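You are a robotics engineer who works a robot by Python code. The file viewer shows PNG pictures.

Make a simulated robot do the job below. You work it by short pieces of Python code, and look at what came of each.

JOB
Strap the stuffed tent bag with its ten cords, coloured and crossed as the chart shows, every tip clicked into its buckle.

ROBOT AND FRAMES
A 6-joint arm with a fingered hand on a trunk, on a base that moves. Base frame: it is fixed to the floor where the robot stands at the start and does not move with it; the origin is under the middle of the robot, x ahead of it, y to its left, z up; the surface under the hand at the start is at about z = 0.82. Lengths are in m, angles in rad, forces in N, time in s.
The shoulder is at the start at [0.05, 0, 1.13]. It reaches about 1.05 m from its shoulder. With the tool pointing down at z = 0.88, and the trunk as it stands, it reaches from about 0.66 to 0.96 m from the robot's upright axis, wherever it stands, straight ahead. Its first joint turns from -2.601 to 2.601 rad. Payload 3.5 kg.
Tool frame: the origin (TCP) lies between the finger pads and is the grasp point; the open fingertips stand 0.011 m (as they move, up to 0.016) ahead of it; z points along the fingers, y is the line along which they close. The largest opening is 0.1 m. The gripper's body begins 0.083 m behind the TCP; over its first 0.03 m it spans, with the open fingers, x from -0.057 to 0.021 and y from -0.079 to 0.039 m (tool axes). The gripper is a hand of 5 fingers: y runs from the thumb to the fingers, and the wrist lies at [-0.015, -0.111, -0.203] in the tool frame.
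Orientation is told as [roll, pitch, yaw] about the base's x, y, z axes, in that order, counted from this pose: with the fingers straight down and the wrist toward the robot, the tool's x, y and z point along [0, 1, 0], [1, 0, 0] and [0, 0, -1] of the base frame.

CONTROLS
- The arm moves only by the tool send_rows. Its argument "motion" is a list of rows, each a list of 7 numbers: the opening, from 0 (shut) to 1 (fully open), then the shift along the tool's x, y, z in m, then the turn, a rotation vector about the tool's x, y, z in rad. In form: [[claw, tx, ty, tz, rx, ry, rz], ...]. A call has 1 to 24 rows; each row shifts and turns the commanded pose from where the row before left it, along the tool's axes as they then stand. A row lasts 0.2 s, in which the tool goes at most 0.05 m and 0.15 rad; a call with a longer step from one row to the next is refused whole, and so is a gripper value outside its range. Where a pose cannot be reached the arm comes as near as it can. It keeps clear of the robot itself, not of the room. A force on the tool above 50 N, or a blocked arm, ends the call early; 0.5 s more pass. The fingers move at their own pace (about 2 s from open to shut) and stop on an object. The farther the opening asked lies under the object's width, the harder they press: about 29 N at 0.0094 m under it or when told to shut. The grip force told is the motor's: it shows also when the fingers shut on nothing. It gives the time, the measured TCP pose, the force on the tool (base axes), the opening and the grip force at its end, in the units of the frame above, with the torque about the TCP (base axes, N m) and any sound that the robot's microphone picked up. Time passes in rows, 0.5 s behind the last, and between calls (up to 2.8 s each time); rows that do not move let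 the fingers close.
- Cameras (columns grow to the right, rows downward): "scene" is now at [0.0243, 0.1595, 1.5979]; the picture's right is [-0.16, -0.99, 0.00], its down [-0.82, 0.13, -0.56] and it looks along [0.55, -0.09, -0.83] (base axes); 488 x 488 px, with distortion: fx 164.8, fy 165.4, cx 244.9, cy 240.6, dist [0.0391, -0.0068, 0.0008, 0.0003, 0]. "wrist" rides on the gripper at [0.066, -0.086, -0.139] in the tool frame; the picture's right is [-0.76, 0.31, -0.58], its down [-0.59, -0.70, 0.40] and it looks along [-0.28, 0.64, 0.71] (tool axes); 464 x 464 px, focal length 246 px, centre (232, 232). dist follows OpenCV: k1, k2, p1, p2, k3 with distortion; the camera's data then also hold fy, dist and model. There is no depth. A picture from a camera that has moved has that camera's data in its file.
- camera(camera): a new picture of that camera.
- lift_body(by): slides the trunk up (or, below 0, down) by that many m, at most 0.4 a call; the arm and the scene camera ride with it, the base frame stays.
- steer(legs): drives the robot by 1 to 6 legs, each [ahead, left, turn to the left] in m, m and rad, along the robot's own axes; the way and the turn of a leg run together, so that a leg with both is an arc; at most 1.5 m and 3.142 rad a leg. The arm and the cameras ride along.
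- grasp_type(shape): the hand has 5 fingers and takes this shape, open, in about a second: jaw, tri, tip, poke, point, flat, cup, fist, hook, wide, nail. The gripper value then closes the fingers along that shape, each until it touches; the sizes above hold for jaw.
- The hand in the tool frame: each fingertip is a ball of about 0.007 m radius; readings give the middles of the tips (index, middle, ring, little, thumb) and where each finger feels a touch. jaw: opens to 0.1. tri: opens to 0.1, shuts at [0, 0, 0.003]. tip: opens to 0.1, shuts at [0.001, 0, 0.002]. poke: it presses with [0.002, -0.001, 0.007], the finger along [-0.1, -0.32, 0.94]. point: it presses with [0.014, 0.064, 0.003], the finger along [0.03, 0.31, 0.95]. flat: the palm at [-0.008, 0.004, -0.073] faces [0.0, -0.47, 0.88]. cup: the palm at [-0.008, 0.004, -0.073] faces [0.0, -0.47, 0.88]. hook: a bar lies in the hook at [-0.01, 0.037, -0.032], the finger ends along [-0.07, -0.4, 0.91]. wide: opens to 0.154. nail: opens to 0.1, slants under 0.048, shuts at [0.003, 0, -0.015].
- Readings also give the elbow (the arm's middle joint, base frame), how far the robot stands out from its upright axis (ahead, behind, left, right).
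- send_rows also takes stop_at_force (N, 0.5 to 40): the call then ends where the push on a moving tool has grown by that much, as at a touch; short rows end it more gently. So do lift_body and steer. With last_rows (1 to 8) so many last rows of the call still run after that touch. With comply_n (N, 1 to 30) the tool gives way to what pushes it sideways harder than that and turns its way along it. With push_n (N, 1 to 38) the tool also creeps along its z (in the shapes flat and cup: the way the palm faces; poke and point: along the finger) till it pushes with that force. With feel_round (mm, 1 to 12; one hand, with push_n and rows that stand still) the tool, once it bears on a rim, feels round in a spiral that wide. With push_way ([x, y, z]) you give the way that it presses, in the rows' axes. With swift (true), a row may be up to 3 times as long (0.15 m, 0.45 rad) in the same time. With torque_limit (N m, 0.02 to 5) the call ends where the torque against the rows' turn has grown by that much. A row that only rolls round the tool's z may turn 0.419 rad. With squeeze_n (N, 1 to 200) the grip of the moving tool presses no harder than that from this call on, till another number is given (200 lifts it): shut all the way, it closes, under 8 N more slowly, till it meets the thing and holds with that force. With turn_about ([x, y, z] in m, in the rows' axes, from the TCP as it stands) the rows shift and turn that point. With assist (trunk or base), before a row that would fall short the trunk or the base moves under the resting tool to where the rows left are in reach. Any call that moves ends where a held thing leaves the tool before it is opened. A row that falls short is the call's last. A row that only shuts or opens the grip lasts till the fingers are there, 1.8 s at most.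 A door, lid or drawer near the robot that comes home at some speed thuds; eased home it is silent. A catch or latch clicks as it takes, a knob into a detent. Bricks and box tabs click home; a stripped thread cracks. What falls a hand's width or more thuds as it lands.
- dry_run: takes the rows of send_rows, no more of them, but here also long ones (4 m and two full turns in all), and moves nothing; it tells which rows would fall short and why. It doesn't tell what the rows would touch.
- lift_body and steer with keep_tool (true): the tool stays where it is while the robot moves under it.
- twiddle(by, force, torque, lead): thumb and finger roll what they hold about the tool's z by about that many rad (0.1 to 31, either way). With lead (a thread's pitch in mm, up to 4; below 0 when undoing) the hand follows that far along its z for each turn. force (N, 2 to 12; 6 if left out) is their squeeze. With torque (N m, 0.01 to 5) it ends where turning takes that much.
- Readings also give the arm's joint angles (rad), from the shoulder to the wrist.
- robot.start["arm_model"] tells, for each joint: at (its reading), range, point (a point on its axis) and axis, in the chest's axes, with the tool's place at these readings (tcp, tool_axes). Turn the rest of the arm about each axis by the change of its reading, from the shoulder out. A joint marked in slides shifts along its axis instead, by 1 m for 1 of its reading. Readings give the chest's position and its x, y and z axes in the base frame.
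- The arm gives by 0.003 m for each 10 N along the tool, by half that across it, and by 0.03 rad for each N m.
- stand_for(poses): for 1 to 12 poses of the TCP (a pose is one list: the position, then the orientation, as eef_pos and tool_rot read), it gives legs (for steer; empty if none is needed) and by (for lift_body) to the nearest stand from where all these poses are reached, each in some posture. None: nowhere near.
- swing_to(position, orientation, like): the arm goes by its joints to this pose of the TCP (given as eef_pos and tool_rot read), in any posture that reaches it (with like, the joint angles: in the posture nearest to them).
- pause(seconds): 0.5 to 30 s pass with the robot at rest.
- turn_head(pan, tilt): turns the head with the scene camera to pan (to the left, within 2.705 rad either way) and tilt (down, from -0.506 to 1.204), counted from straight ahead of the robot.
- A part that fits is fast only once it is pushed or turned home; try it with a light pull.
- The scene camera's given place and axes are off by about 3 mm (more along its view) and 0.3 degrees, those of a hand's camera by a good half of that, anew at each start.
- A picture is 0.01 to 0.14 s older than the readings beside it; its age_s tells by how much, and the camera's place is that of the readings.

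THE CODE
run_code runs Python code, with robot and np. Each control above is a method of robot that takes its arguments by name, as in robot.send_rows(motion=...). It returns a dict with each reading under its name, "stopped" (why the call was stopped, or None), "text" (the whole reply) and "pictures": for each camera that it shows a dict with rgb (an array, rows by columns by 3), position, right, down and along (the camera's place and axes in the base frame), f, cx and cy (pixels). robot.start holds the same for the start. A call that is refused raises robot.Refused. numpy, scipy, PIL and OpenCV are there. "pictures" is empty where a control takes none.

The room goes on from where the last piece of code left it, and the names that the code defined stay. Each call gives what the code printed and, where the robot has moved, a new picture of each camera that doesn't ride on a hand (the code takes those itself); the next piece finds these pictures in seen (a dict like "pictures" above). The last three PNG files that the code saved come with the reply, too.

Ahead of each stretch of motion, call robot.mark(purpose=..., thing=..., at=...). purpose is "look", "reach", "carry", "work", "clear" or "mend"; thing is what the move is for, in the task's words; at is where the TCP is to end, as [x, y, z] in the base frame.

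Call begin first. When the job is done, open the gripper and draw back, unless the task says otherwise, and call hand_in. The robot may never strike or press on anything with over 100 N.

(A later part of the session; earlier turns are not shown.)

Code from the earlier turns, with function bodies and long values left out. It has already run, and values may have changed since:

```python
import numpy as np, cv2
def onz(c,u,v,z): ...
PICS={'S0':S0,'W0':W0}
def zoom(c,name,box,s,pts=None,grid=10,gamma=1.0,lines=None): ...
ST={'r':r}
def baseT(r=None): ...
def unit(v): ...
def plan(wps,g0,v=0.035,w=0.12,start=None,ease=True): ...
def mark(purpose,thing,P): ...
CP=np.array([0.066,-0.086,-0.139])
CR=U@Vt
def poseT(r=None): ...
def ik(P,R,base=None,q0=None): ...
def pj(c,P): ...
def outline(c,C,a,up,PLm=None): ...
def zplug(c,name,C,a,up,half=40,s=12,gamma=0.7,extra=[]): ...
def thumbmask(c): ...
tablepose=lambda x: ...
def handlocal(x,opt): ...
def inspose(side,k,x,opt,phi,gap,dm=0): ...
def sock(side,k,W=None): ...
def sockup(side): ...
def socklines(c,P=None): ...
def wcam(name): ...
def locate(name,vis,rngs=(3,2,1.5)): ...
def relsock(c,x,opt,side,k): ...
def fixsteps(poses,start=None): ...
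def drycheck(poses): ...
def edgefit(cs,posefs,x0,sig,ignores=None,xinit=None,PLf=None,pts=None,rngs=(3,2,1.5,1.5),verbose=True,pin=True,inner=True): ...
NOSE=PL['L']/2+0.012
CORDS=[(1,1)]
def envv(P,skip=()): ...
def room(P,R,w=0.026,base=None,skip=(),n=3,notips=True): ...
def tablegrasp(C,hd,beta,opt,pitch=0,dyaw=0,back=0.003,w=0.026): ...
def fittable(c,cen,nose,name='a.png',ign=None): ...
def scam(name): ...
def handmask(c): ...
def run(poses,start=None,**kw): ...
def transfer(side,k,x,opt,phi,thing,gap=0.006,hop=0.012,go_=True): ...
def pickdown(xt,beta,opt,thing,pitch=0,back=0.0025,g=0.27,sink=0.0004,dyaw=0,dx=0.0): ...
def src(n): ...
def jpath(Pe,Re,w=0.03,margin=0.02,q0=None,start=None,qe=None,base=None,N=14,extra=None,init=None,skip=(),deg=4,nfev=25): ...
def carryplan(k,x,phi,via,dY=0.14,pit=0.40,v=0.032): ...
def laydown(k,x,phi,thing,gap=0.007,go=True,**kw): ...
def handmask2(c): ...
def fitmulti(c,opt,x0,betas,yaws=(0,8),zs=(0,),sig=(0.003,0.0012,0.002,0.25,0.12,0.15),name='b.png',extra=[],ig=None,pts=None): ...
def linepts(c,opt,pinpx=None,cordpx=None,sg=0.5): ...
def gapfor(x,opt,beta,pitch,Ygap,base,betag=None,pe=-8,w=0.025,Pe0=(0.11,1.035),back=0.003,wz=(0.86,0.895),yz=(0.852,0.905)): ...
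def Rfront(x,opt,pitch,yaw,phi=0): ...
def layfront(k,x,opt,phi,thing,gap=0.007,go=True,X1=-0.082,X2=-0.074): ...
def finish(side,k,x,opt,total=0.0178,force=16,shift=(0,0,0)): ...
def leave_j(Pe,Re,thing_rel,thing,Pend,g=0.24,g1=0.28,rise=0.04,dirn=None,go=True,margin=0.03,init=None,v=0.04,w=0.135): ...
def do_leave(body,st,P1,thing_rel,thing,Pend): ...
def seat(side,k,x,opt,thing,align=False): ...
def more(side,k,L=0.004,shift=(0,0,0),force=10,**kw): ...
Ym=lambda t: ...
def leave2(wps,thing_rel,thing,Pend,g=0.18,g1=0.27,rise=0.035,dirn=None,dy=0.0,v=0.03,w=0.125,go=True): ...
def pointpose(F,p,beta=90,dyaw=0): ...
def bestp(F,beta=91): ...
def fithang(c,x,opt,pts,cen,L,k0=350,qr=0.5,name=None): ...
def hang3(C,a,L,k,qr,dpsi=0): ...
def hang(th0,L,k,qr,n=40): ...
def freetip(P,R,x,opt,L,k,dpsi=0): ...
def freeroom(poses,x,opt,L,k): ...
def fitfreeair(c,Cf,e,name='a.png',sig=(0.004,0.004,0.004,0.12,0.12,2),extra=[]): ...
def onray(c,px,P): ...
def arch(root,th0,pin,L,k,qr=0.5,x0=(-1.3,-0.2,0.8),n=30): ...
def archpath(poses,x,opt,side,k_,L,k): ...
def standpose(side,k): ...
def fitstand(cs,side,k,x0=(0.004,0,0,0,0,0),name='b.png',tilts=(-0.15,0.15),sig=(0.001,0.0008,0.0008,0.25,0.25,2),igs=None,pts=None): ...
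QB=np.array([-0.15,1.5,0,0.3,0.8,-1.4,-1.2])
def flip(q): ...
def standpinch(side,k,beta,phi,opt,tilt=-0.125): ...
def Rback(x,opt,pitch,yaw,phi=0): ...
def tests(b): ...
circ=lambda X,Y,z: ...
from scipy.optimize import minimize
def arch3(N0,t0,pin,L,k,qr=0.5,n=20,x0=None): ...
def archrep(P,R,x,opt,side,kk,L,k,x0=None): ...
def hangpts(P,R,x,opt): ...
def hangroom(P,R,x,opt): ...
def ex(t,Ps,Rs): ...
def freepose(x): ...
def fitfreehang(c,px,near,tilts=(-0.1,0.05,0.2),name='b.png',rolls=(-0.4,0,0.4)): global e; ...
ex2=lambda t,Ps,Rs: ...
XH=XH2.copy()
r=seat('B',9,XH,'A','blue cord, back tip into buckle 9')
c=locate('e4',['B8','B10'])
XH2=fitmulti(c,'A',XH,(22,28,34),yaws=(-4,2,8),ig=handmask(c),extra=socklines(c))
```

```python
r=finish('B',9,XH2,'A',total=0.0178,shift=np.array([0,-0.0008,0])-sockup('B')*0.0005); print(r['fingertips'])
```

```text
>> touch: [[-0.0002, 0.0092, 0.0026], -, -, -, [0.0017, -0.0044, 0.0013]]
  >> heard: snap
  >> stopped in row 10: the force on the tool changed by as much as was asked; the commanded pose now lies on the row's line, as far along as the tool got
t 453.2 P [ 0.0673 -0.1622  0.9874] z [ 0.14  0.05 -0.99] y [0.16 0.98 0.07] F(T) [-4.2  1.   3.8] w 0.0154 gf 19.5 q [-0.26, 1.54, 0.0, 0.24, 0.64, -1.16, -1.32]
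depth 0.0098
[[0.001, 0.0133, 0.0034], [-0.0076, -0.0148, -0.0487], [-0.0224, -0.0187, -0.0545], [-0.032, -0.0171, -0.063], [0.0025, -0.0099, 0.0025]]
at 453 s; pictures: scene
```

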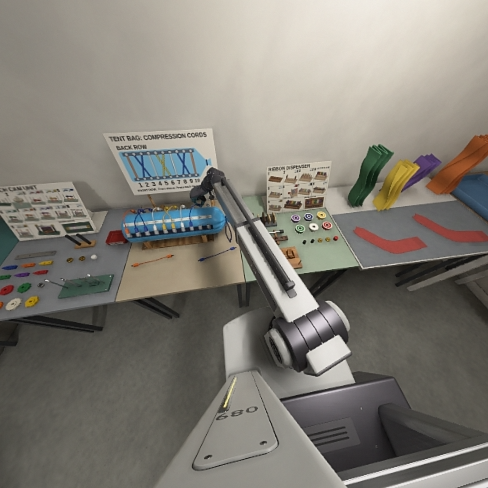

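```python
CORDS.append((8,9)); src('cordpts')
def rod(N0,t0,end,L,k,t1=None,obst=None,n=18,x0=None,qr=0.5,up=0.0):
    ds=L/n; free=t1 is None; ln=np.full(n,ds)
    if free: ln[-1]+=0.039-ds/2
    else: ln=np.full(n-1,ds)
    m_=len(ln)
    def geo(v):
        th,ps=v[:m_],v[m_:]; T=np.stack([np.cos(th)*np.cos(ps),np.sin(ps),np.sin(th)*np.cos(ps)],1); Q=N0+t0*ds/2+np.r_[np.zeros((1,3)),np.cumsum(T*ln[:,None],0)]; return T,Q
    def E(v):
        T,Q=geo(v); Tt=np.r_[t0[None],T] if free else np.r_[t0[None],T,t1[None]]; ang=np.arccos(np.clip((Tt[1:]*Tt[:-1]).sum(1),-1,1))
        e_=(ang**2).sum()/(2*ds*k)+qr*(Q[:-1,2].mean()-N0[2])+((Q[-1]-T[-1]*NOSE)[2]-N0[2] if free else 0)
        if obst is not None:
            Qd=np.concatenate([Q[:-2]+(Q[1:-1]-Q[:-2])*f_ for f_ in (0,.33,.67)]); j=np.linalg.norm(Qd[:,None,:2]-obst[None,:,:2],axis=2); i=j.argmin(1); h=j.min(1)
            zreq=obst[i,2]+np.where(h<0.004,np.sqrt(np.maximum(0.004**2-h**2,0))*0+0.004-h**2/0.008,0.002-(h-0.004)*2); e_+=300*(np.maximum(0,zreq-Qd[:,2])**2).sum()
        return e_*100
    if x0 is None:
        a0=np.arctan2(t0[2],t0[0]); a1=-1.0 if t0[0]>0 else np.pi+1.0; x0=np.r_[np.linspace(a0,a1,m_),np.full(m_,0.0)]
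    tgt=end if free else end-t1*ds/2
    s_=minimize(E,x0,constraints={'type':'eq','fun':lambda v:(geo(v)[1][-1]-tgt)*100},method='SLSQP',options=dict(maxiter=500,ftol=1e-10)); T,Q=geo(s_.x); return Q,T[-1],s_.x
def neck(side,k): m,d=sock(side,k); return m+d*(0.012-0.039),d
(NF,dF),(NB,dB)=neck('F',8),neck('B',9); Q8,_,_=rod(NF,-dF,NB,0.158,350,t1=dB); print(Q8[::3].round(3))
from scipy.interpolate import CubicSpline
Q8d=CubicSpline(np.arange(len(Q8)),Q8)(np.linspace(0,len(Q8)-1,120))
N8,d8=neck('B',8); m9,d9=sock('F',9)
for k in (290,390):
  for ob in (None,Q8d):
    Q9,e9,_=rod(N8,-d8,m9+d9*0.004,0.158,k,obst=ob); print(k,ob is not None,'tilt radial %.0f lateral %.0f'%(np.degrees(np.arcsin(e9@sockup('F'))),np.degrees(np.arcsin(e9[1]))),'C',(Q9[-1]-e9*NOSE).round(3),'top',Q9[Q9[:,2].argmax()].round(3),'gap to 8',np.linalg.norm(Q9[:,None]-Q8d[None],axis=2).min().round(4))
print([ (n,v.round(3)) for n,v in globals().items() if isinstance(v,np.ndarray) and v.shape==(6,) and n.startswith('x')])
```

```text
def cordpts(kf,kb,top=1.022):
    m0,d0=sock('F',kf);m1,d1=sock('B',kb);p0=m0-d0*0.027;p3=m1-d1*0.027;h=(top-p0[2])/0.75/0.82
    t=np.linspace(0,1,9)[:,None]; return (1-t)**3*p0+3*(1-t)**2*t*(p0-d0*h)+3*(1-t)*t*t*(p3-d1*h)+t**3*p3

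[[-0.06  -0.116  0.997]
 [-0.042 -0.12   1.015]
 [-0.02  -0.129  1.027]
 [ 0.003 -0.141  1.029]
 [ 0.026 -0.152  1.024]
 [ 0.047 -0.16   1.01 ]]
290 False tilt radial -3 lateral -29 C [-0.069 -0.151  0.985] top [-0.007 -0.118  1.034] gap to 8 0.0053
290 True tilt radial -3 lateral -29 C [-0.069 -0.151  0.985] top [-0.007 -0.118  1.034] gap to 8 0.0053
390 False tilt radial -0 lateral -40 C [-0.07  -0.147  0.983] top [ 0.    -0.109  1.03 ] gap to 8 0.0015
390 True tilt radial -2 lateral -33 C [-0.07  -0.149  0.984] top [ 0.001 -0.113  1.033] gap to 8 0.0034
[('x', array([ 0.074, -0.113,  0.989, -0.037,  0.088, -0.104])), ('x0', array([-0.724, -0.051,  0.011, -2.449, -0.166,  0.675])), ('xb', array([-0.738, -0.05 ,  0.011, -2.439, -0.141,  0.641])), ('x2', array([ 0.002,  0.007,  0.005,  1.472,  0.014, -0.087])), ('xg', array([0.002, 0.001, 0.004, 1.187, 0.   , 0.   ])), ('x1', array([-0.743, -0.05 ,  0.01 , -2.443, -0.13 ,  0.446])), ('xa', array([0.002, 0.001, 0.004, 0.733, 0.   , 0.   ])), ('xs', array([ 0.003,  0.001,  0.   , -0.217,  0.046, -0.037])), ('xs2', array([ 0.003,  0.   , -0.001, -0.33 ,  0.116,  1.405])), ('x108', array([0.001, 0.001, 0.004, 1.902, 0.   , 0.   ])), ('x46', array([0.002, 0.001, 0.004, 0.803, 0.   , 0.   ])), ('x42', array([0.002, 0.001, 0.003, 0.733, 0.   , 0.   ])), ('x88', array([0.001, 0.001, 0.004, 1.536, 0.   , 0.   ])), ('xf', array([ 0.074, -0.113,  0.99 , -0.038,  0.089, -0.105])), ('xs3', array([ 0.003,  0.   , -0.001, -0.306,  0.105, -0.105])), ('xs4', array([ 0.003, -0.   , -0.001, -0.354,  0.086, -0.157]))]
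at 453 s; pictures: none, as the robot has not moved
```

```python
c=PICS['d13']; xA=fittable(c,(415,192),(408,184),name='a.png',ign=np.zeros((464,464),bool)); print(xA, onz(c,432,217,0.822))
s=scam('e5s'); zoom(s,'b.png',(190,200,260,270),13,lines=outline(s,*tablepose(xA)))
for px in [(229,241),(227,236),(231,236),(200,260.5)]: print(px,onz(s,*px,0.823))
```

```text
efit [-0.162  -0.3246 -1.3075] +- [0.0001 0.0004 0.0129] cost 4.2 n 39
[-0.162  -0.3246 -1.3075] [-0.1728 -0.2849  0.822 ]
(229, 241) [-0.1044 -0.3087  0.823 ]
(227, 236) [-0.0643 -0.2997  0.823 ]
(231, 236) [-0.0681 -0.3248  0.823 ]
(200, 260.5) [-0.2144 -0.131   0.823 ]
at 453 s; pictures: a.png, b.png
```

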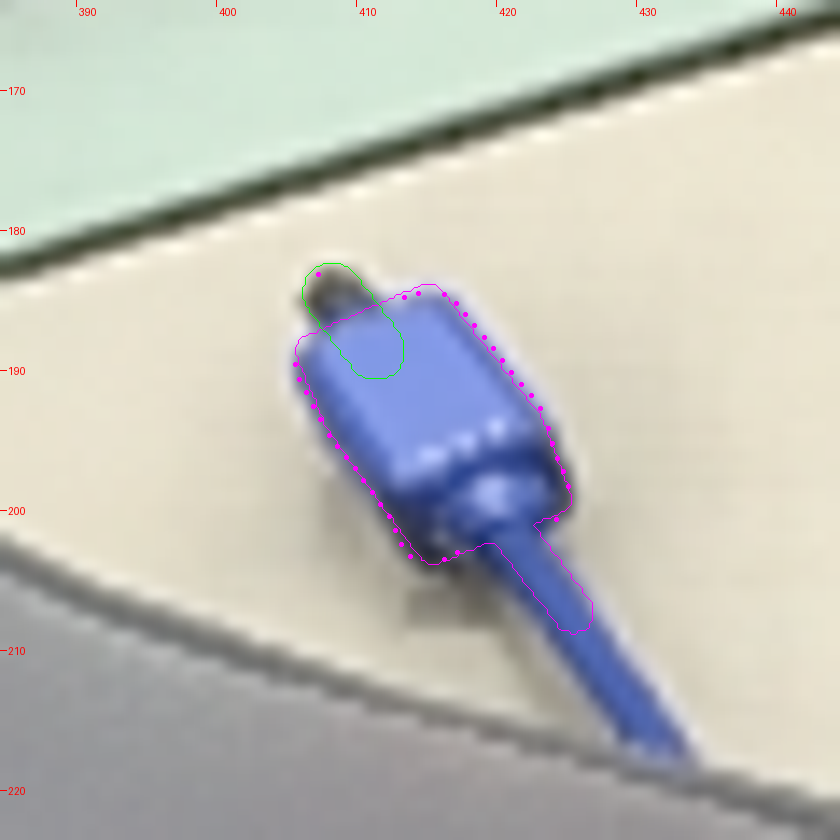

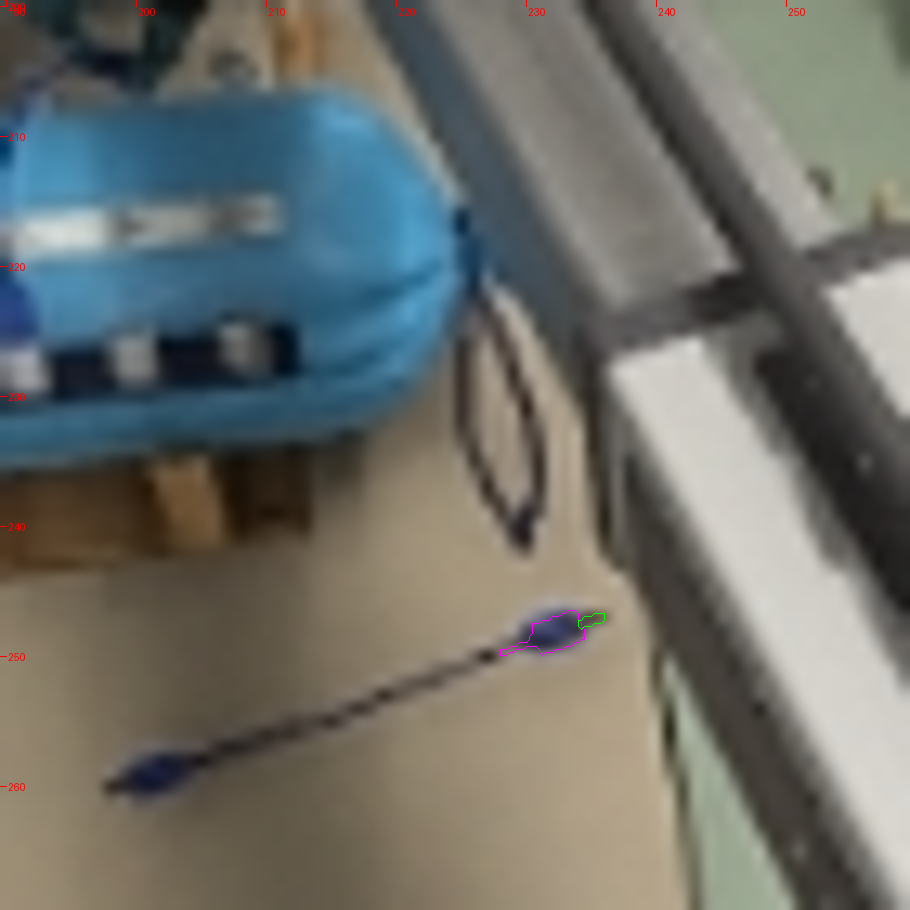

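```python
Pg,Rg=tablegrasp(xA[:2],xA[2],43,'A',-3,back=0.0035,w=0.025); qg,ok=ik(Pg,Rg,None,np.array([-0.6,1.1,0,0.02,-1.13,-0.96,0.65])); print(qg,ok,room(Pg,Rg,0.025))
Pe=Pg+[0,0,0.04]; print(ik(Pe,Rg,None,qg))
P0,Rc=poseT(); st=ST['cmd'] or (P0,Rc); P1=P0+unit([0.05,-0.1,1])*0.05
PR=jpath(Pe,Rg,w=0.025,margin=0.035,start=(P1,Rc),qe=qg,N=20,deg=5,init=[0,0.15,0.03,0,0,0])
body=fixsteps(plan([(P,R,0.25) for P,R in PR],0.25,v=0.04,w=0.135,start=(P0,Rc)))
q=None
for P,R,g in body: q,ok=ik(P,R,None,q); print(P.round(3),q[3:].round(3),ok,room(P,R,g/10,n=2,notips=False))
drycheck(body)
```

```text
[-0.6328  1.1115  0.      0.0202 -1.1088 -1.0049  0.6634] True [(0.021, 'index3', 'table'), (0.021, 'thumb3', 'table'), (0.031, 'thumb4', 'table')]
(array([-0.6329,  1.1857,  0.    ,  0.0038, -1.0686, -1.0393,  0.5864]), True)
[ 0.069 -0.163  1.011] [ 0.243  0.632 -1.187 -1.296] True [(0.01, 'thumb', 'plugB9'), (0.011, 'index', 'plugB9')]
[ 0.069 -0.169  1.042] [ 0.237  0.604 -1.207 -1.251] True [(0.032, 'index', 'cord8'), (0.035, 'index', 'plugB9')]
[ 0.053 -0.18   1.058] [ 0.208  0.488 -1.155 -1.125] True [(0.036, 'index', 'cord8'), (0.048, 'index', 'plugB9')]
[ 0.031 -0.192  1.062] [ 0.176  0.349 -1.117 -0.992] True [(0.037, 'index', 'cord8'), (0.048, 'index2', 'cord8')]
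[ 0.005 -0.205  1.061] [ 0.143  0.197 -1.089 -0.853] True [(0.045, 'index', 'cord8'), (0.049, 'index2', 'cord8')]
[-0.024 -0.22   1.055] [ 0.109  0.038 -1.069 -0.707] True [(0.043, 'index', 'bag'), (0.052, 'thumb', 'bag')]
[-0.053 -0.235  1.046] [ 0.076 -0.125 -1.056 -0.55 ] True [(0.039, 'index', 'bag'), (0.051, 'index2', 'bag')]
[-0.08  -0.251  1.031] [ 0.047 -0.289 -1.049 -0.382] True [(0.036, 'index', 'bag'), (0.046, 'index2', 'bag')]
[-0.104 -0.267  1.009] [ 0.024 -0.453 -1.047 -0.202] True [(0.036, 'index', 'bag'), (0.04, 'index2', 'bag')]
[-0.123 -0.282  0.98 ] [ 0.01  -0.609 -1.049 -0.017] True [(0.036, 'index3', 'F10'), (0.036, 'index2', 'bag')]
[-0.137 -0.295  0.948] [ 0.004 -0.754 -1.05   0.163] True [(0.036, 'index4', 'F10'), (0.037, 'index3', 'bag')]
[-0.149 -0.306  0.915] [ 0.003 -0.891 -1.049  0.343] True [(0.036, 'knuckle', 'F10'), (0.041, 'index4', 'bag')]
[-0.158 -0.315  0.887] [ 0.003 -1.003 -1.043  0.496] True [(0.05, 'index4', 'bag'), (0.051, 'knuckle', 'bag')]
[-0.163 -0.319  0.872] [ 0.004 -1.069 -1.039  0.586] True [(0.04, 'index', 'table'), (0.042, 'thumb', 'table')]
rows 14 bad [] slide 0.003 0.243 J6 -1.21 -1.04 J5 -1.07 0.63 J7 -1.3 0.59
every row is in reach
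at 453 s; pictures: scene
```

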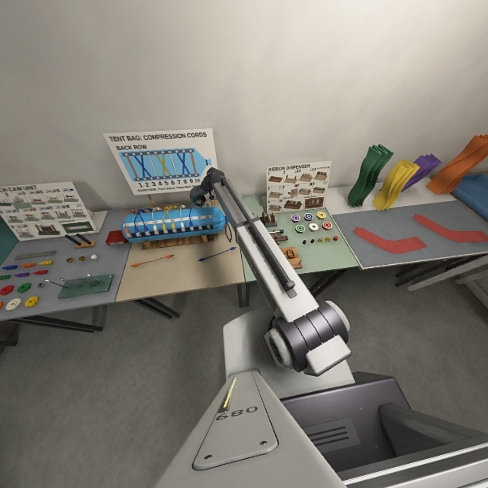

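```python
Pa=P0-sock('B',9)[1]*0.0005+Rc[:,1]*0.001
mark('clear','blue cord, back tip in buckle 9',P1); r=run([(Pa,Rc,0.25),(Pa,Rc,0.25)],start=st); print(r['fingertips'])
mark('reach','blue cord in front of the bag',Pg); r=run(body,start=(Pa,Rc))
c=wcam('f0'); zoom(c,'a.png',(0,0,464,464),2,lines=socklines(c)+outline(c,*tablepose(xA)))
xA2=edgefit(c,tablepose,xA,[0.004,0.004,0.06],thumbmask(c))
uv,_=pj(c,tablepose(xA2)[0]);u,v=np.round(uv[0]).astype(int); zoom(c,'b.png',(u-36,v-36,u+36,v+36),12,pts=ST['E'][0],lines=outline(c,*tablepose(xA2)),gamma=0.7)
```

```text
t 454.1 P [ 0.0685 -0.1629  0.9865] z [ 0.14  0.05 -0.99] y [0.16 0.98 0.07] F(T) [-0.4  0.1  0.6] w 0.0215 gf 0.1 q [-0.26, 1.54, 0.0, 0.24, 0.64, -1.16, -1.32]
[[0.0006, 0.0153, 0.0032], [-0.0076, -0.0148, -0.0487], [-0.0227, -0.0187, -0.0541], [-0.0328, -0.0178, -0.0633], [0.0021, -0.0131, 0.0026]]
t 457.5 P [-0.1625 -0.3194  0.8717] z [ 0.15 -0.72 -0.67] y [ 0.97  0.25 -0.05] F(T) [0.1 0.7 0. ] w 0.0239 gf 0.0 q [-0.63, 1.19, 0.0, 0.01, -1.08, -1.04, 0.59]
f0 camTCP [-0.1629 -0.3188  0.8708] minus reading [-0.0004  0.0006 -0.0009] [0.0008 0.002  0.0008]
efit [-0.1623 -0.3236 -1.3085] +- [0.0001 0.0001 0.0096] cost 6.5 n 67
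at 457 s; pictures: scene, a.png, b.png
```

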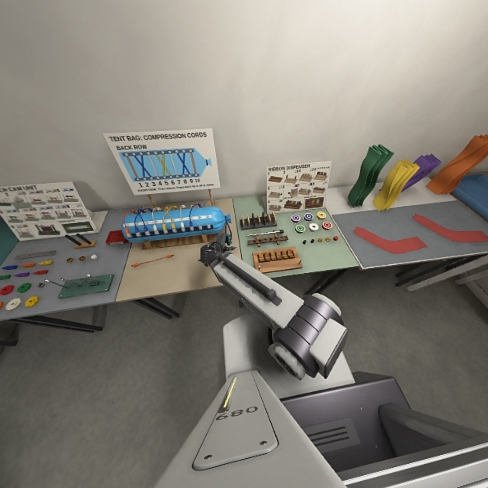

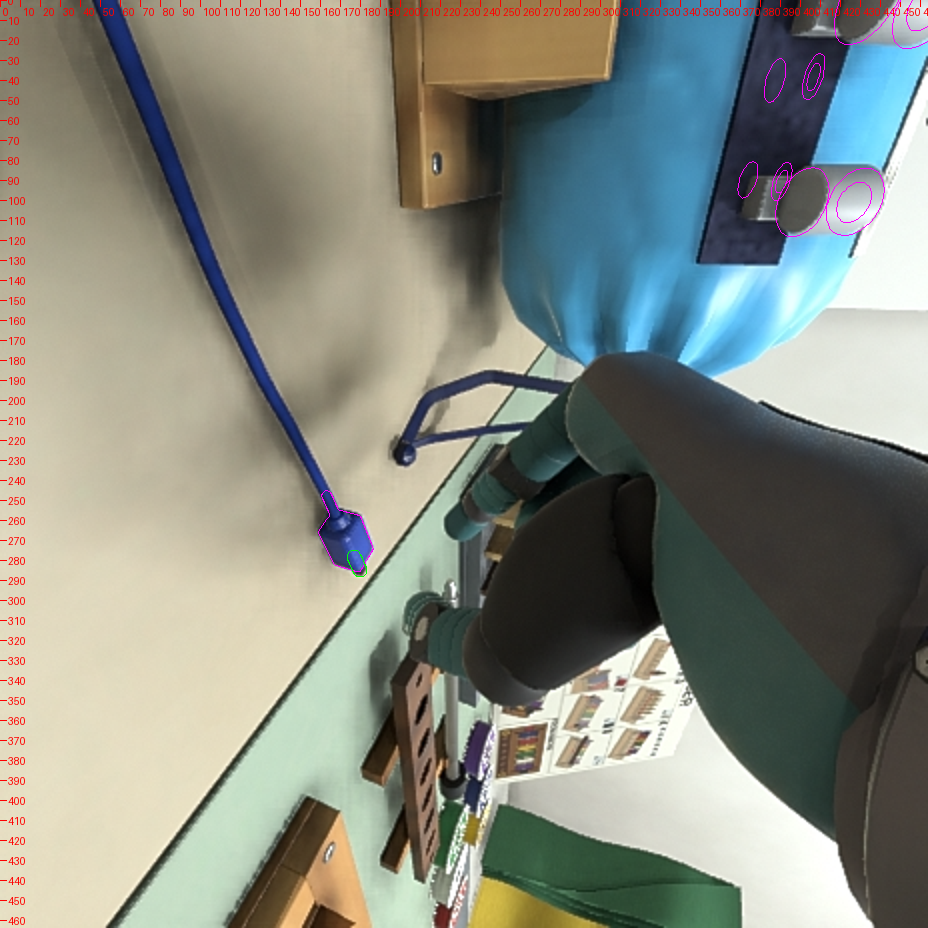

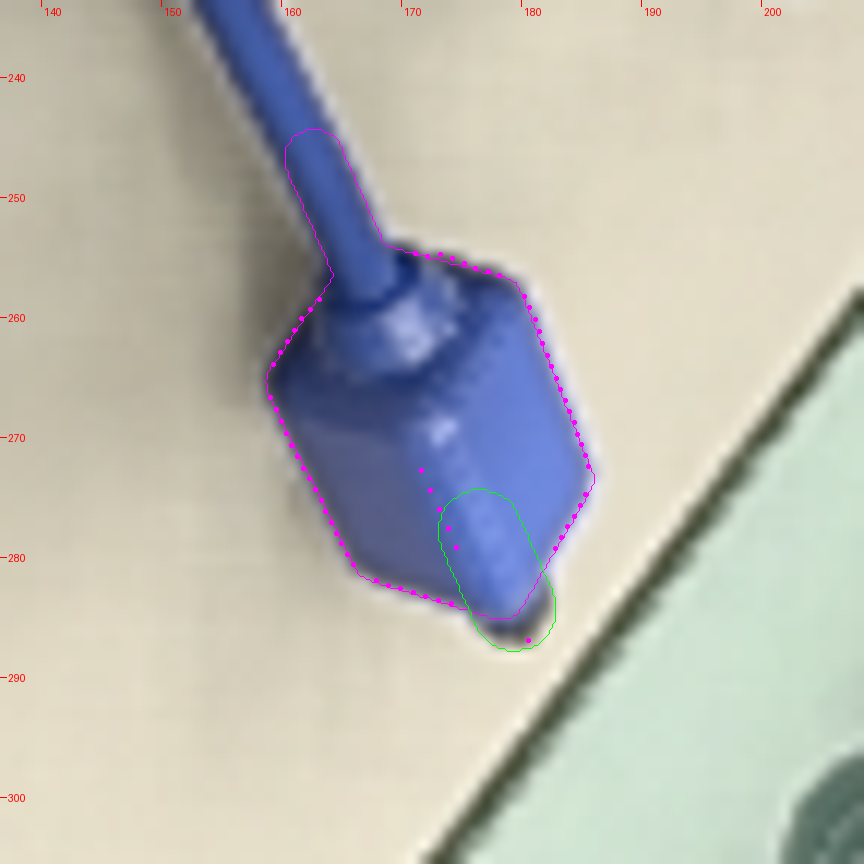

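```python
s=scam('f0s'); zoom(s,'a.png',(150,190,225,240),13)
Cl=pickdown(xA2,43,'A','blue cord in front of the bag',-3,back=0.0035,g=0.25,sink=0.0005)
c=wcam('f1'); Pc,Rcc=c['tool']; Cl=Rcc.T@(tablepose(xA2)[0]-Pc); print('by camera',Cl)
XH=fitmulti(c,'A',[Cl[0],0.001,Cl[2],np.radians(44),0,0],(38,44,50),yaws=(-6,0,6),ig=handmask(c))
print(XH[:3],np.degrees(XH[3:]))
```

```text
rows 15 bad [] slide 0.008 0.022 J6 -1.04 -1.0 J5 -1.11 -1.08 J7 0.6 0.67
  >> touch: [[0.0024, 0.0241, 0.0113], -, -, -, -]
  >> stopped in row 15: the force on the tool changed by as much as was asked; the commanded pose now lies on the row's line, as far along as the tool got
t 461.1 P [-0.1636 -0.319   0.8305] z [ 0.15 -0.71 -0.68] y [ 0.97  0.25 -0.05] F(T) [0.2 0.3 0.7] w 0.0239 gf 0.0 q [-0.62, 1.11, 0.0, 0.02, -1.1, -1.0, 0.66]
plug in tool [-0.0003  0.0003  0.0063]
  >> mean force: [0.52, 0.02, 3.43]
  >> touch: [[0.0009, 0.0142, 0.0044], -, -, -, [0.0007, -0.0009, 0.0038]]
t 463.8 P [-0.1624 -0.3191  0.8297] z [ 0.15 -0.72 -0.68] y [ 0.97  0.25 -0.05] F(T) [ 0.6 -0.5  2.7] w 0.0147 gf 19.6 q [-0.63, 1.11, 0.0, 0.02, -1.1, -1.0, 0.66]
[[0.0, 0.0172, 0.0031], [-0.0083, -0.0123, -0.0371], [-0.0231, -0.0203, -0.0535], [-0.0314, -0.0171, -0.0616], [-0.0005, -0.0058, 0.0021]]
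f1 camTCP [-0.1627 -0.3178  0.8316] minus reading [-0.0004  0.0013  0.0019] [-0.0001 -0.0023  0.0018]
by camera [-0.0001 -0.0008  0.0077]
   -3.9 [0.0018 0.0016 0.0072] [23.8 -2.2  2.8] nose [-0.0077  0.0007  0.0287]
   -2.8 [0.0014 0.0009 0.0083] [43.7 -0.3 -2.4] nose [-0.0149  0.0007  0.0253]
   -1.7 [0.0005 0.0007 0.0093] [23.4  0.2 -4.1] nose [-0.0088  0.0008  0.0308]
   -1.5 [0.0023 0.0015 0.0075] [38.4 -2.2 -1.5] nose [-0.0123  0.0006  0.0259]
efit [-0.0012  0.0025  0.0055  0.7615 -0.0592 -0.0197] +- [0.0005 0.0009 0.0016 0.0673 0.1078 0.0631] cost 3.6 n 15
[-0.0012  0.0025  0.0055] [43.6326 -3.3906 -1.128 ]
at 464 s; pictures: scene, a.png, b.png
```

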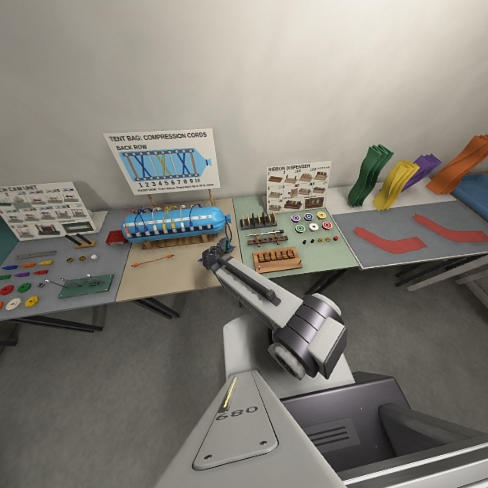

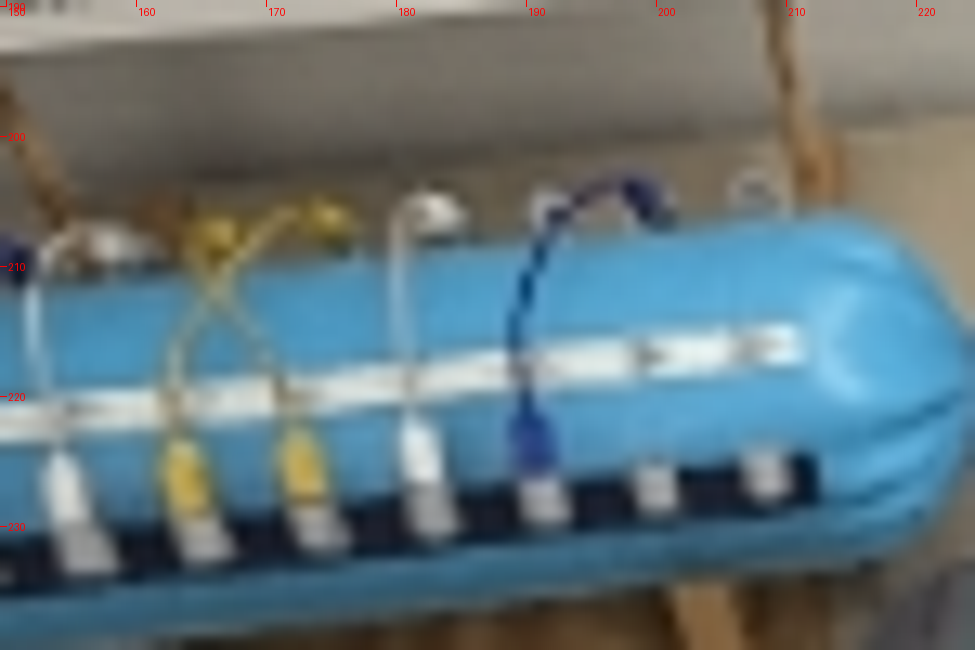

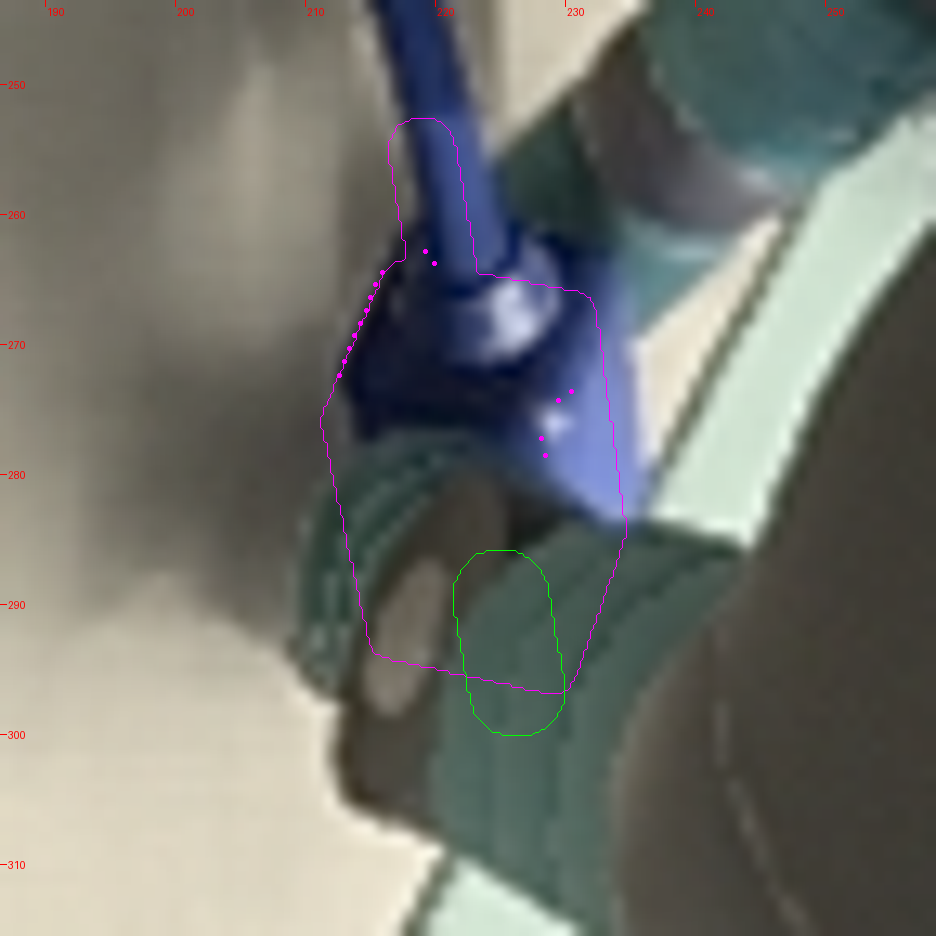

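```python
XH=fitmulti(c,'A',[0.0,0.0062,0.007,np.radians(44),0,0],(38,44,50),yaws=(-6,0,6),ig=handmask(c))
print(XH[:3],np.degrees(XH[3:]))
m9,d9=sock('F',9); b=baseT()
for pit in (40,45,50):
  for phi in (5,10,15):
    Rl=Rback(XH,'A',pit,0,phi); Nf,Cf,e,Q=freetip(np.zeros(3),Rl,XH,'A',0.158,350); Pl=m9+[0,0,0.012]-Nf; q,ok=ik(Pl,Rl,b,QB)
    cam=Pl+Rl@CP; pc=(Rl@CR).T@(Pl+Cf-cam); print(pit,phi,Pl.round(3),ok,q[3:].round(2),room(Pl,Rl,0.012,n=1),'px',(232+246*pc[:2]/pc[2]).round(),'ray',unit(m9-cam).round(2))
```

```text
-11.9 [-0.0013  0.0067  0.0061] [42.   1.1  1.2] nose [-0.017   0.0072  0.0235]
   -11.8 [-0.0016  0.0064  0.0061] [44.  -2.7  0.6] nose [-0.0178  0.0052  0.023 ]
   -11.7 [-0.0016  0.0064  0.0061] [43.9 -2.6  0.5] nose [-0.0178  0.0053  0.023 ]
   -11.7 [-0.0016  0.0064  0.0061] [44.  -2.7  0.5] nose [-0.0179  0.0053  0.023 ]
efit [-0.0015  0.0064  0.0061  0.7649 -0.0423  0.0105] +- [0.0005 0.0008 0.0011 0.0184 0.0373 0.0323] cost 2.9 n 36
[-0.0015  0.0064  0.0061] [43.8278 -2.4249  0.6015]
40 5 [ 0.022 -0.169  1.121] True [ 0.22  0.67 -1.41 -1.32] [(0.088, 'index', 'cord8')] px [ 63. 249.] ray [-0.06  0.35 -0.93]
40 10 [ 0.022 -0.169  1.12 ] True [ 0.21  0.73 -1.36 -1.3 ] [(0.088, 'index', 'cord8')] px [ 52. 260.] ray [-0.04  0.37 -0.93]
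40 15 [ 0.021 -0.169  1.12 ] True [ 0.2   0.78 -1.3  -1.28] [(0.088, 'thumb', 'cord8')] px [ 42. 272.] ray [-0.02  0.39 -0.92]
45 5 [ 0.023 -0.169  1.116] True [ 0.24  0.69 -1.47 -1.27] [(0.083, 'index', 'cord8')] px [ 71. 256.] ray [-0.1   0.35 -0.93]
45 10 [ 0.023 -0.169  1.116] True [ 0.23  0.74 -1.42 -1.25] [(0.083, 'index', 'cord8')] px [ 61. 267.] ray [-0.08  0.37 -0.93]
45 15 [ 0.023 -0.169  1.115] True [ 0.21  0.79 -1.36 -1.23] [(0.084, 'index', 'cord8')] px [ 52. 279.] ray [-0.06  0.38 -0.92]
50 5 [ 0.025 -0.169  1.111] False [ 0.26  0.71 -1.53 -1.23] [(0.078, 'index', 'cord8')] px [ 79. 262.] ray [-0.14  0.34 -0.93]
50 10 [ 0.024 -0.169  1.111] True [ 0.24  0.76 -1.47 -1.2 ] [(0.079, 'index', 'cord8')] px [ 70. 273.] ray [-0.12  0.36 -0.92]
50 15 [ 0.024 -0.169  1.111] True [ 0.23  0.8  -1.41 -1.17] [(0.079, 'index', 'cord8')] px [ 62. 285.] ray [-0.1   0.38 -0.92]
at 464 s; pictures: b.png
```

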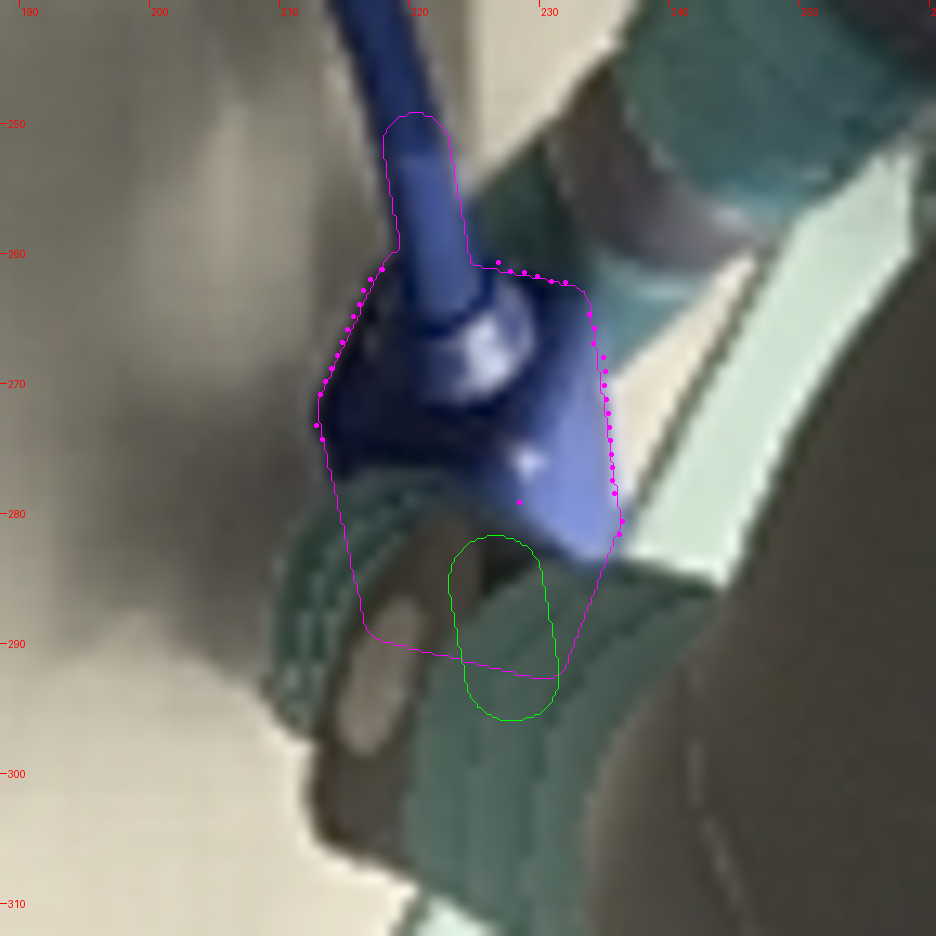

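```python
def carryland(XH,kf,L,k=350,pit=43,phi=10,hov=0.022,yaw=0,init=(0,0.1,0,0,0,0),v=0.028):
    m,d=sock('F',kf); b=baseT(); Rl=Rback(XH,'A',pit,yaw,phi); Nf=freetip(np.zeros(3),Rl,XH,'A',L,k)[0]; Pl=m+[0,0,hov]-Nf; ql,ok=ik(Pl,Rl,b,QB); assert ok
    P0,Rc=poseT(); P1=P0+[0,0.006,0.025]
    def ex(t,Ps,Rs):
        Q=np.array([hangpts(P,R,XH,'A') for P,R in zip(Ps,Rs)]); Q[:,:,2]=np.maximum(Q[:,:,2],0.826); en,D=envv(Q.reshape(-1,3)); D[en.index('table')]=1; D=D.min(0).reshape(len(Ps),4)-[0.002,0.002,0.009,0.003]
        return np.maximum(0,np.minimum(0.04,hov-0.008+0.25*(1-t))-D.min(1))*10
    PR=jpath(Pl,Rl,w=0.012,margin=0.03,start=(P1,Rc),qe=ql,extra=ex,N=20,deg=5,init=list(init),nfev=40)
    poses=fixsteps(plan([(P,R,0) for P,R in PR],0,v=v,w=0.11)); q=None
    for P,R,g in poses:
        q,ok=ik(P,R,b,q); a_=R@handlocal(XH,'A')[1]; print(P.round(3),ok,'pitch %.0f hd %.0f'%(np.degrees(np.arcsin(-a_[2])),np.degrees(np.arctan2(a_[1],a_[0]))),q[3:].round(3),room(P,R,0.012,n=1),hangroom(P,R,XH,'A')[:2],hangpts(P,R,XH,'A')[3].round(3))
    print(drycheck(poses)); return poses,Pl
poses,Pl=carryland(XH,9,0.158)
```

```text
[-0.163 -0.315  0.847] True pitch -1 hd -78 [ 0.017 -1.091 -1.03   0.641] [(0.035, 'thumb3', 'table')] (0.077, 'cradle') [-0.173 -0.236  0.673]
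[-0.16  -0.306  0.873] True pitch 1 hd -77 [ 0.014 -0.981 -1.052  0.498] [(0.047, 'knuckle', 'bag')] (0.074, 'cradle') [-0.172 -0.226  0.7  ]
[-0.156 -0.296  0.899] True pitch 4 hd -74 [ 0.012 -0.833 -1.067  0.313] [(0.036, 'knuckle', 'F10')] (0.072, 'cradle') [-0.173 -0.215  0.728]
[-0.152 -0.286  0.924] True pitch 8 hd -71 [ 0.012 -0.693 -1.081  0.142] [(0.03, 'knuckle', 'F10')] (0.072, 'cradle') [-0.173 -0.204  0.756]
[-0.144 -0.275  0.949] True pitch 12 hd -68 [ 0.014 -0.56  -1.09  -0.013] [(0.029, 'index4', 'F10')] (0.071, 'cradle') [-0.173 -0.192  0.784]
[-0.135 -0.263  0.972] True pitch 16 hd -64 [ 0.02  -0.433 -1.097 -0.155] [(0.03, 'index3', 'F10')] (0.057, 'F10') [-0.17  -0.181  0.811]
[-0.124 -0.251  0.995] True pitch 20 hd -59 [ 0.028 -0.31  -1.104 -0.283] [(0.031, 'index2', 'F10')] (0.052, 'F10') [-0.166 -0.169  0.837]
[-0.111 -0.239  1.017] True pitch 23 hd -55 [ 0.04  -0.187 -1.117 -0.402] [(0.035, 'index', 'F10')] (0.055, 'F9') [-0.161 -0.159  0.862]
[-0.099 -0.226  1.038] True pitch 27 hd -50 [ 0.054 -0.061 -1.137 -0.516] [(0.048, 'index', 'F10')] (0.05, 'F9') [-0.156 -0.149  0.887]
[-0.086 -0.214  1.059] True pitch 31 hd -45 [ 0.071  0.068 -1.167 -0.627] [(0.068, 'index', 'bag')] (0.051, 'F9') [-0.151 -0.141  0.912]
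[-0.074 -0.202  1.078] True pitch 35 hd -39 [ 0.091  0.195 -1.205 -0.731] [(0.08, 'index', 'bag')] (0.043, 'F8') [-0.147 -0.135  0.935]
[-0.062 -0.191  1.095] True pitch 38 hd -32 [ 0.111  0.315 -1.249 -0.83 ] [(0.084, 'index', 'cord8')] (0.042, 'F8') [-0.144 -0.133  0.955]
[-0.05  -0.183  1.11 ] True pitch 41 hd -25 [ 0.133  0.428 -1.295 -0.926] [(0.088, 'index', 'cord8')] (0.043, 'F8') [-0.138 -0.134  0.972]
[-0.034 -0.176  1.121] True pitch 43 hd -17 [ 0.158  0.534 -1.339 -1.024] [(0.092, 'index', 'cord8')] (0.043, 'F9') [-0.129 -0.14   0.986]
[-0.012 -0.171  1.128] True pitch 44 hd -9 [ 0.186  0.635 -1.378 -1.13 ] [(0.095, 'index', 'cord8')] (0.03, 'F9') [-0.111 -0.149  0.994]
[ 0.009 -0.169  1.129] True pitch 43 hd -3 [ 0.209  0.7   -1.395 -1.213] [(0.095, 'index', 'cord8')] (0.016, 'F9') [-0.091 -0.157  0.995]
[ 0.022 -0.169  1.128] True pitch 43 hd -0 [ 0.222  0.733 -1.403 -1.259] [(0.095, 'index', 'cord8')] (0.015, 'F9') [-0.078 -0.162  0.993]
rows 17 bad [] slide 0.012 0.222 J6 -1.4 -1.03 J5 -1.09 0.73 J7 -1.26 0.64
every row is in reach
True
at 464 s; pictures: scene
```

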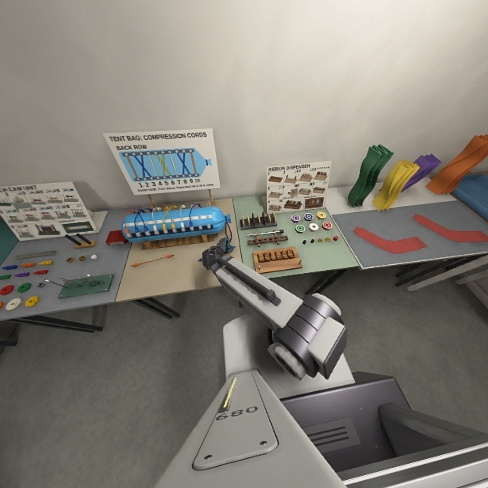

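```python
import io,contextlib
with contextlib.redirect_stdout(io.StringIO()) as f_: poses,Pl=carryland(XH,9,0.158,v=0.021,hov=0.024)
print(f_.getvalue()[-330:]); assert len(poses)<=24
mark('carry','blue cord',Pl); r=run(poses); print(r['fingertips'])
```

```text
12  0.705 -1.398 -1.218] [(0.099, 'index', 'cord8')] (0.019, 'F9') [-0.087 -0.158  0.998]
[ 0.022 -0.169  1.13 ] True pitch 43 hd -0 [ 0.222  0.733 -1.405 -1.257] [(0.097, 'index', 'cord8')] (0.017, 'F9') [-0.078 -0.162  0.995]
rows 21 bad [] slide 0.012 0.222 J6 -1.41 -1.03 J5 -1.1 0.73 J7 -1.26 0.65
every row is in reach
True

  >> touch: [[0.0013, 0.0123, 0.0025], -, -, -, [0.0009, 0.0005, 0.0027]]
t 468.5 P [ 0.0226 -0.1693  1.1282] z [ 0.06  0.15 -0.99] y [0.08 0.99 0.15] F(T) [-0.9  0.8 -0.4] w 0.013 gf 8.6 q [-0.23, 1.72, 0.0, 0.22, 0.74, -1.41, -1.26]
[[0.0013, 0.0181, 0.0034], [-0.0084, -0.015, -0.049], [-0.0228, -0.0199, -0.055], [-0.0323, -0.0166, -0.0632], [0.0009, -0.0059, 0.0023]]
at 469 s; pictures: scene
```

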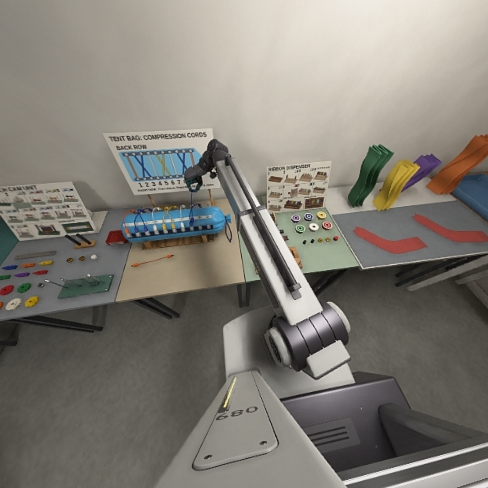

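```python
c=wcam('f2'); c=locate('f2',['B8','B10','F10']); Nf,Cf,e,Q=freetip(*c['tool'],XH,'A',0.158,350); print(Nf-m9)
zoom(c,'a.png',(0,0,464,464),2,lines=[pj(c,Q)[0]]+socklines(c))
zplug(c,'b.png',Cf,e,unit(np.cross(e,[0,1,0])),half=36,s=12,extra=socklines(c),gamma=0.8)
```

```text
f2 camTCP [ 0.0203 -0.1691  1.1273] minus reading [-0.0022  0.0003 -0.0009] [-0.0007  0.0014 -0.0012]
locate [ 0.0011 -0.0007  0.0004 -0.0008 -0.0015 -0.0007] n 113 med 0.15
[-0.0008 -0.001   0.0224]
at 470 s; pictures: a.png, b.png
```

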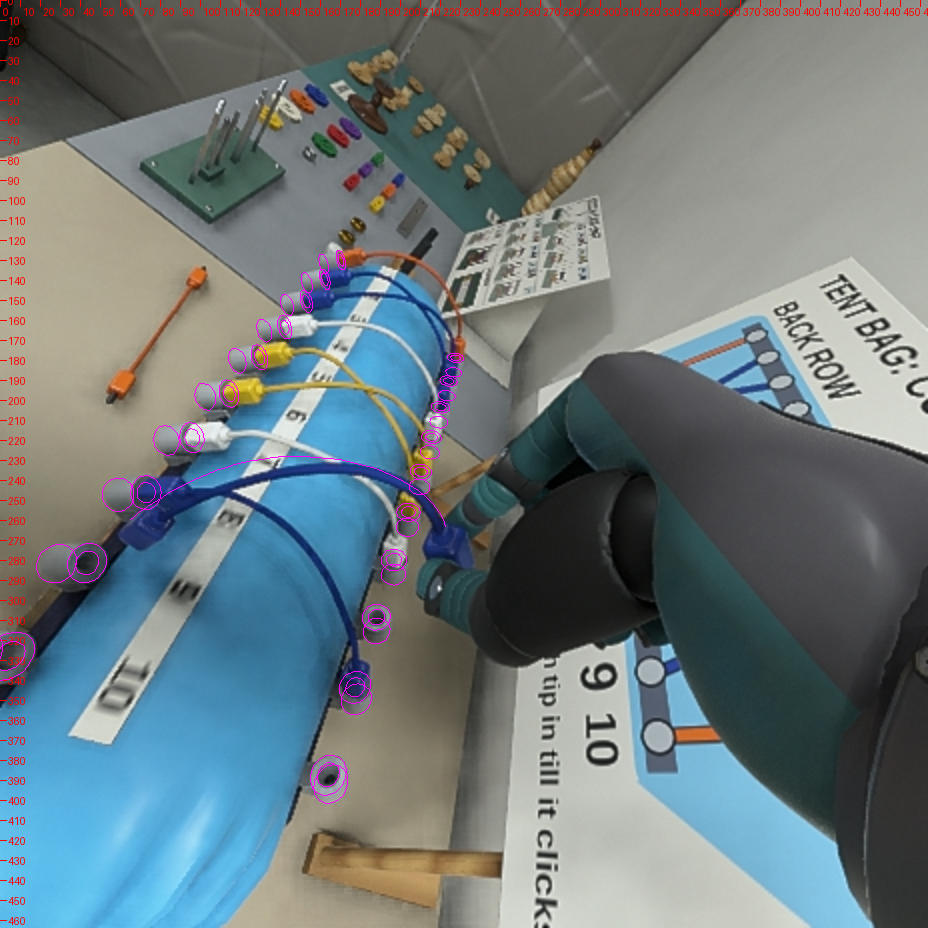

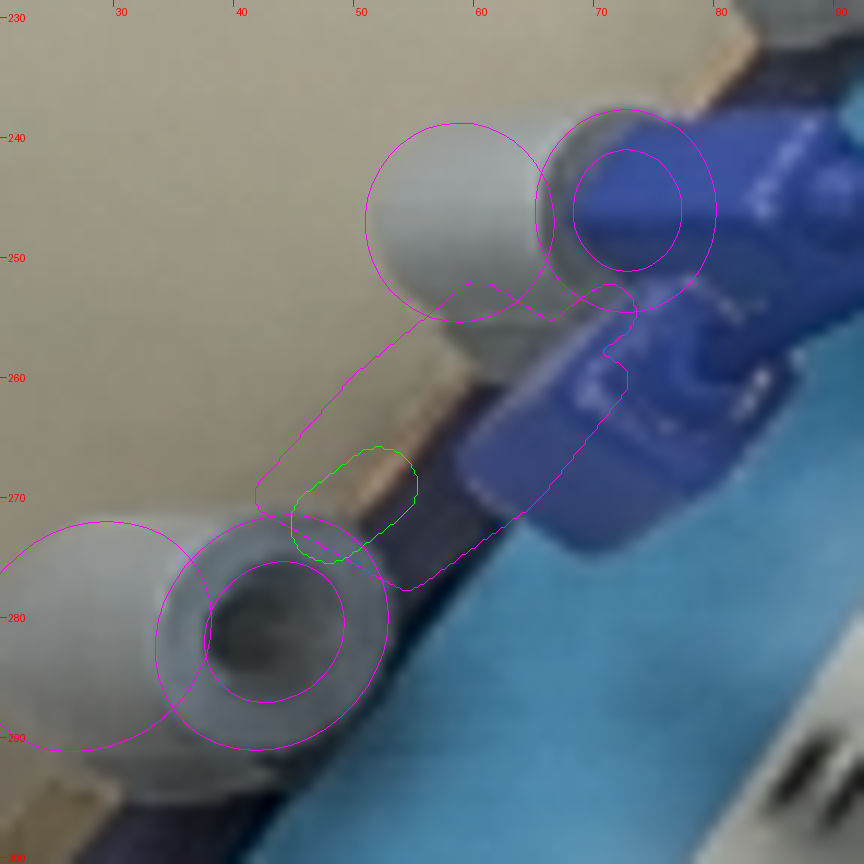

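```python
c=wcam('f3'); c=locate('f3',['B8','B10','F10','F9'])
XH2=fitmulti(c,'A',XH,(42,48,54),yaws=(-6,0,6),ig=handmask(c),name='c.png'); print(XH2[:3],np.degrees(XH2[3:]))
cp=[(215,254),(205,244),(190,236),(170,233.5),(150,234.5),(130,239),(110,245),(90,255)]
v_,Cf,e=fithang(c,XH2,'A',cp,(72.5,263.5),0.158)
Cq,aq,uq=fitfreehang(c,(72.5,263.5),Cf,tilts=(-0.25,-0.12,0.0),rolls=(-0.6,-0.3,0,0.3,0.6)); Nq=Cq+aq*NOSE; print('pin rel',Nq-m9)
zoom(c,'a.png',(50,215,240,290),5,pts=cp,gamma=0.7)
```

```text
f3 camTCP [ 0.0203 -0.1691  1.1273] minus reading [-0.0022  0.0003 -0.0009] [-0.0008  0.0013 -0.0012]
locate [ 0.001  -0.0009  0.0005 -0.0009 -0.0017  0.0001] n 162 med 0.2
   -9.0 [-0.0013  0.0064  0.0067] [48.6  1.7  2. ] nose [-0.0189  0.0071  0.0222]
   -9.0 [-0.0013  0.0064  0.0067] [48.6  1.6  2.1] nose [-0.0189  0.0071  0.0222]
   -8.9 [-0.0013  0.0064  0.0067] [48.6  1.6  2. ] nose [-0.0189  0.0071  0.0222]
   -8.8 [-0.0013  0.0064  0.0067] [48.7  1.6  2. ] nose [-0.0189  0.0071  0.0222]
efit [-0.0013  0.0064  0.0067  0.8501  0.0274  0.0349] +- [0.0007 0.0009 0.0012 0.0536 0.0754 0.0394] cost 3.8 n 32
[-0.0013  0.0064  0.0067] [48.7084  1.5705  2.0004]
k 429.53360604610714 dpsi -12.163268599808248 res [0.3 0.4 0.2 1.6 2.8 3.3 2.3 0.9 0.6 3.5] free C [-0.0646 -0.1529  1.0049] rel [-0.0883  0.0099 -0.1173] dir [-0.1051  0.0149 -0.9943]
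-5.5 [-0.0688 -0.1548  1.0055] [-0.0329 -0.3188 -0.9472] pin px [ 55.5 281. ] 17.0
-2.6 [-0.0669 -0.1518  1.0061] [-0.2361 -0.1741 -0.956 ] pin px [ 56.9 273.8] -34.0
-2.3 [-0.0646 -0.1483  1.0077] [-0.2465  0.146  -0.9581] pin px [ 66.7 265.2] 54.0
pin rel [ 0.0083 -0.0002  0.0122]
at 472 s; pictures: c.png, b.png, a.png
```

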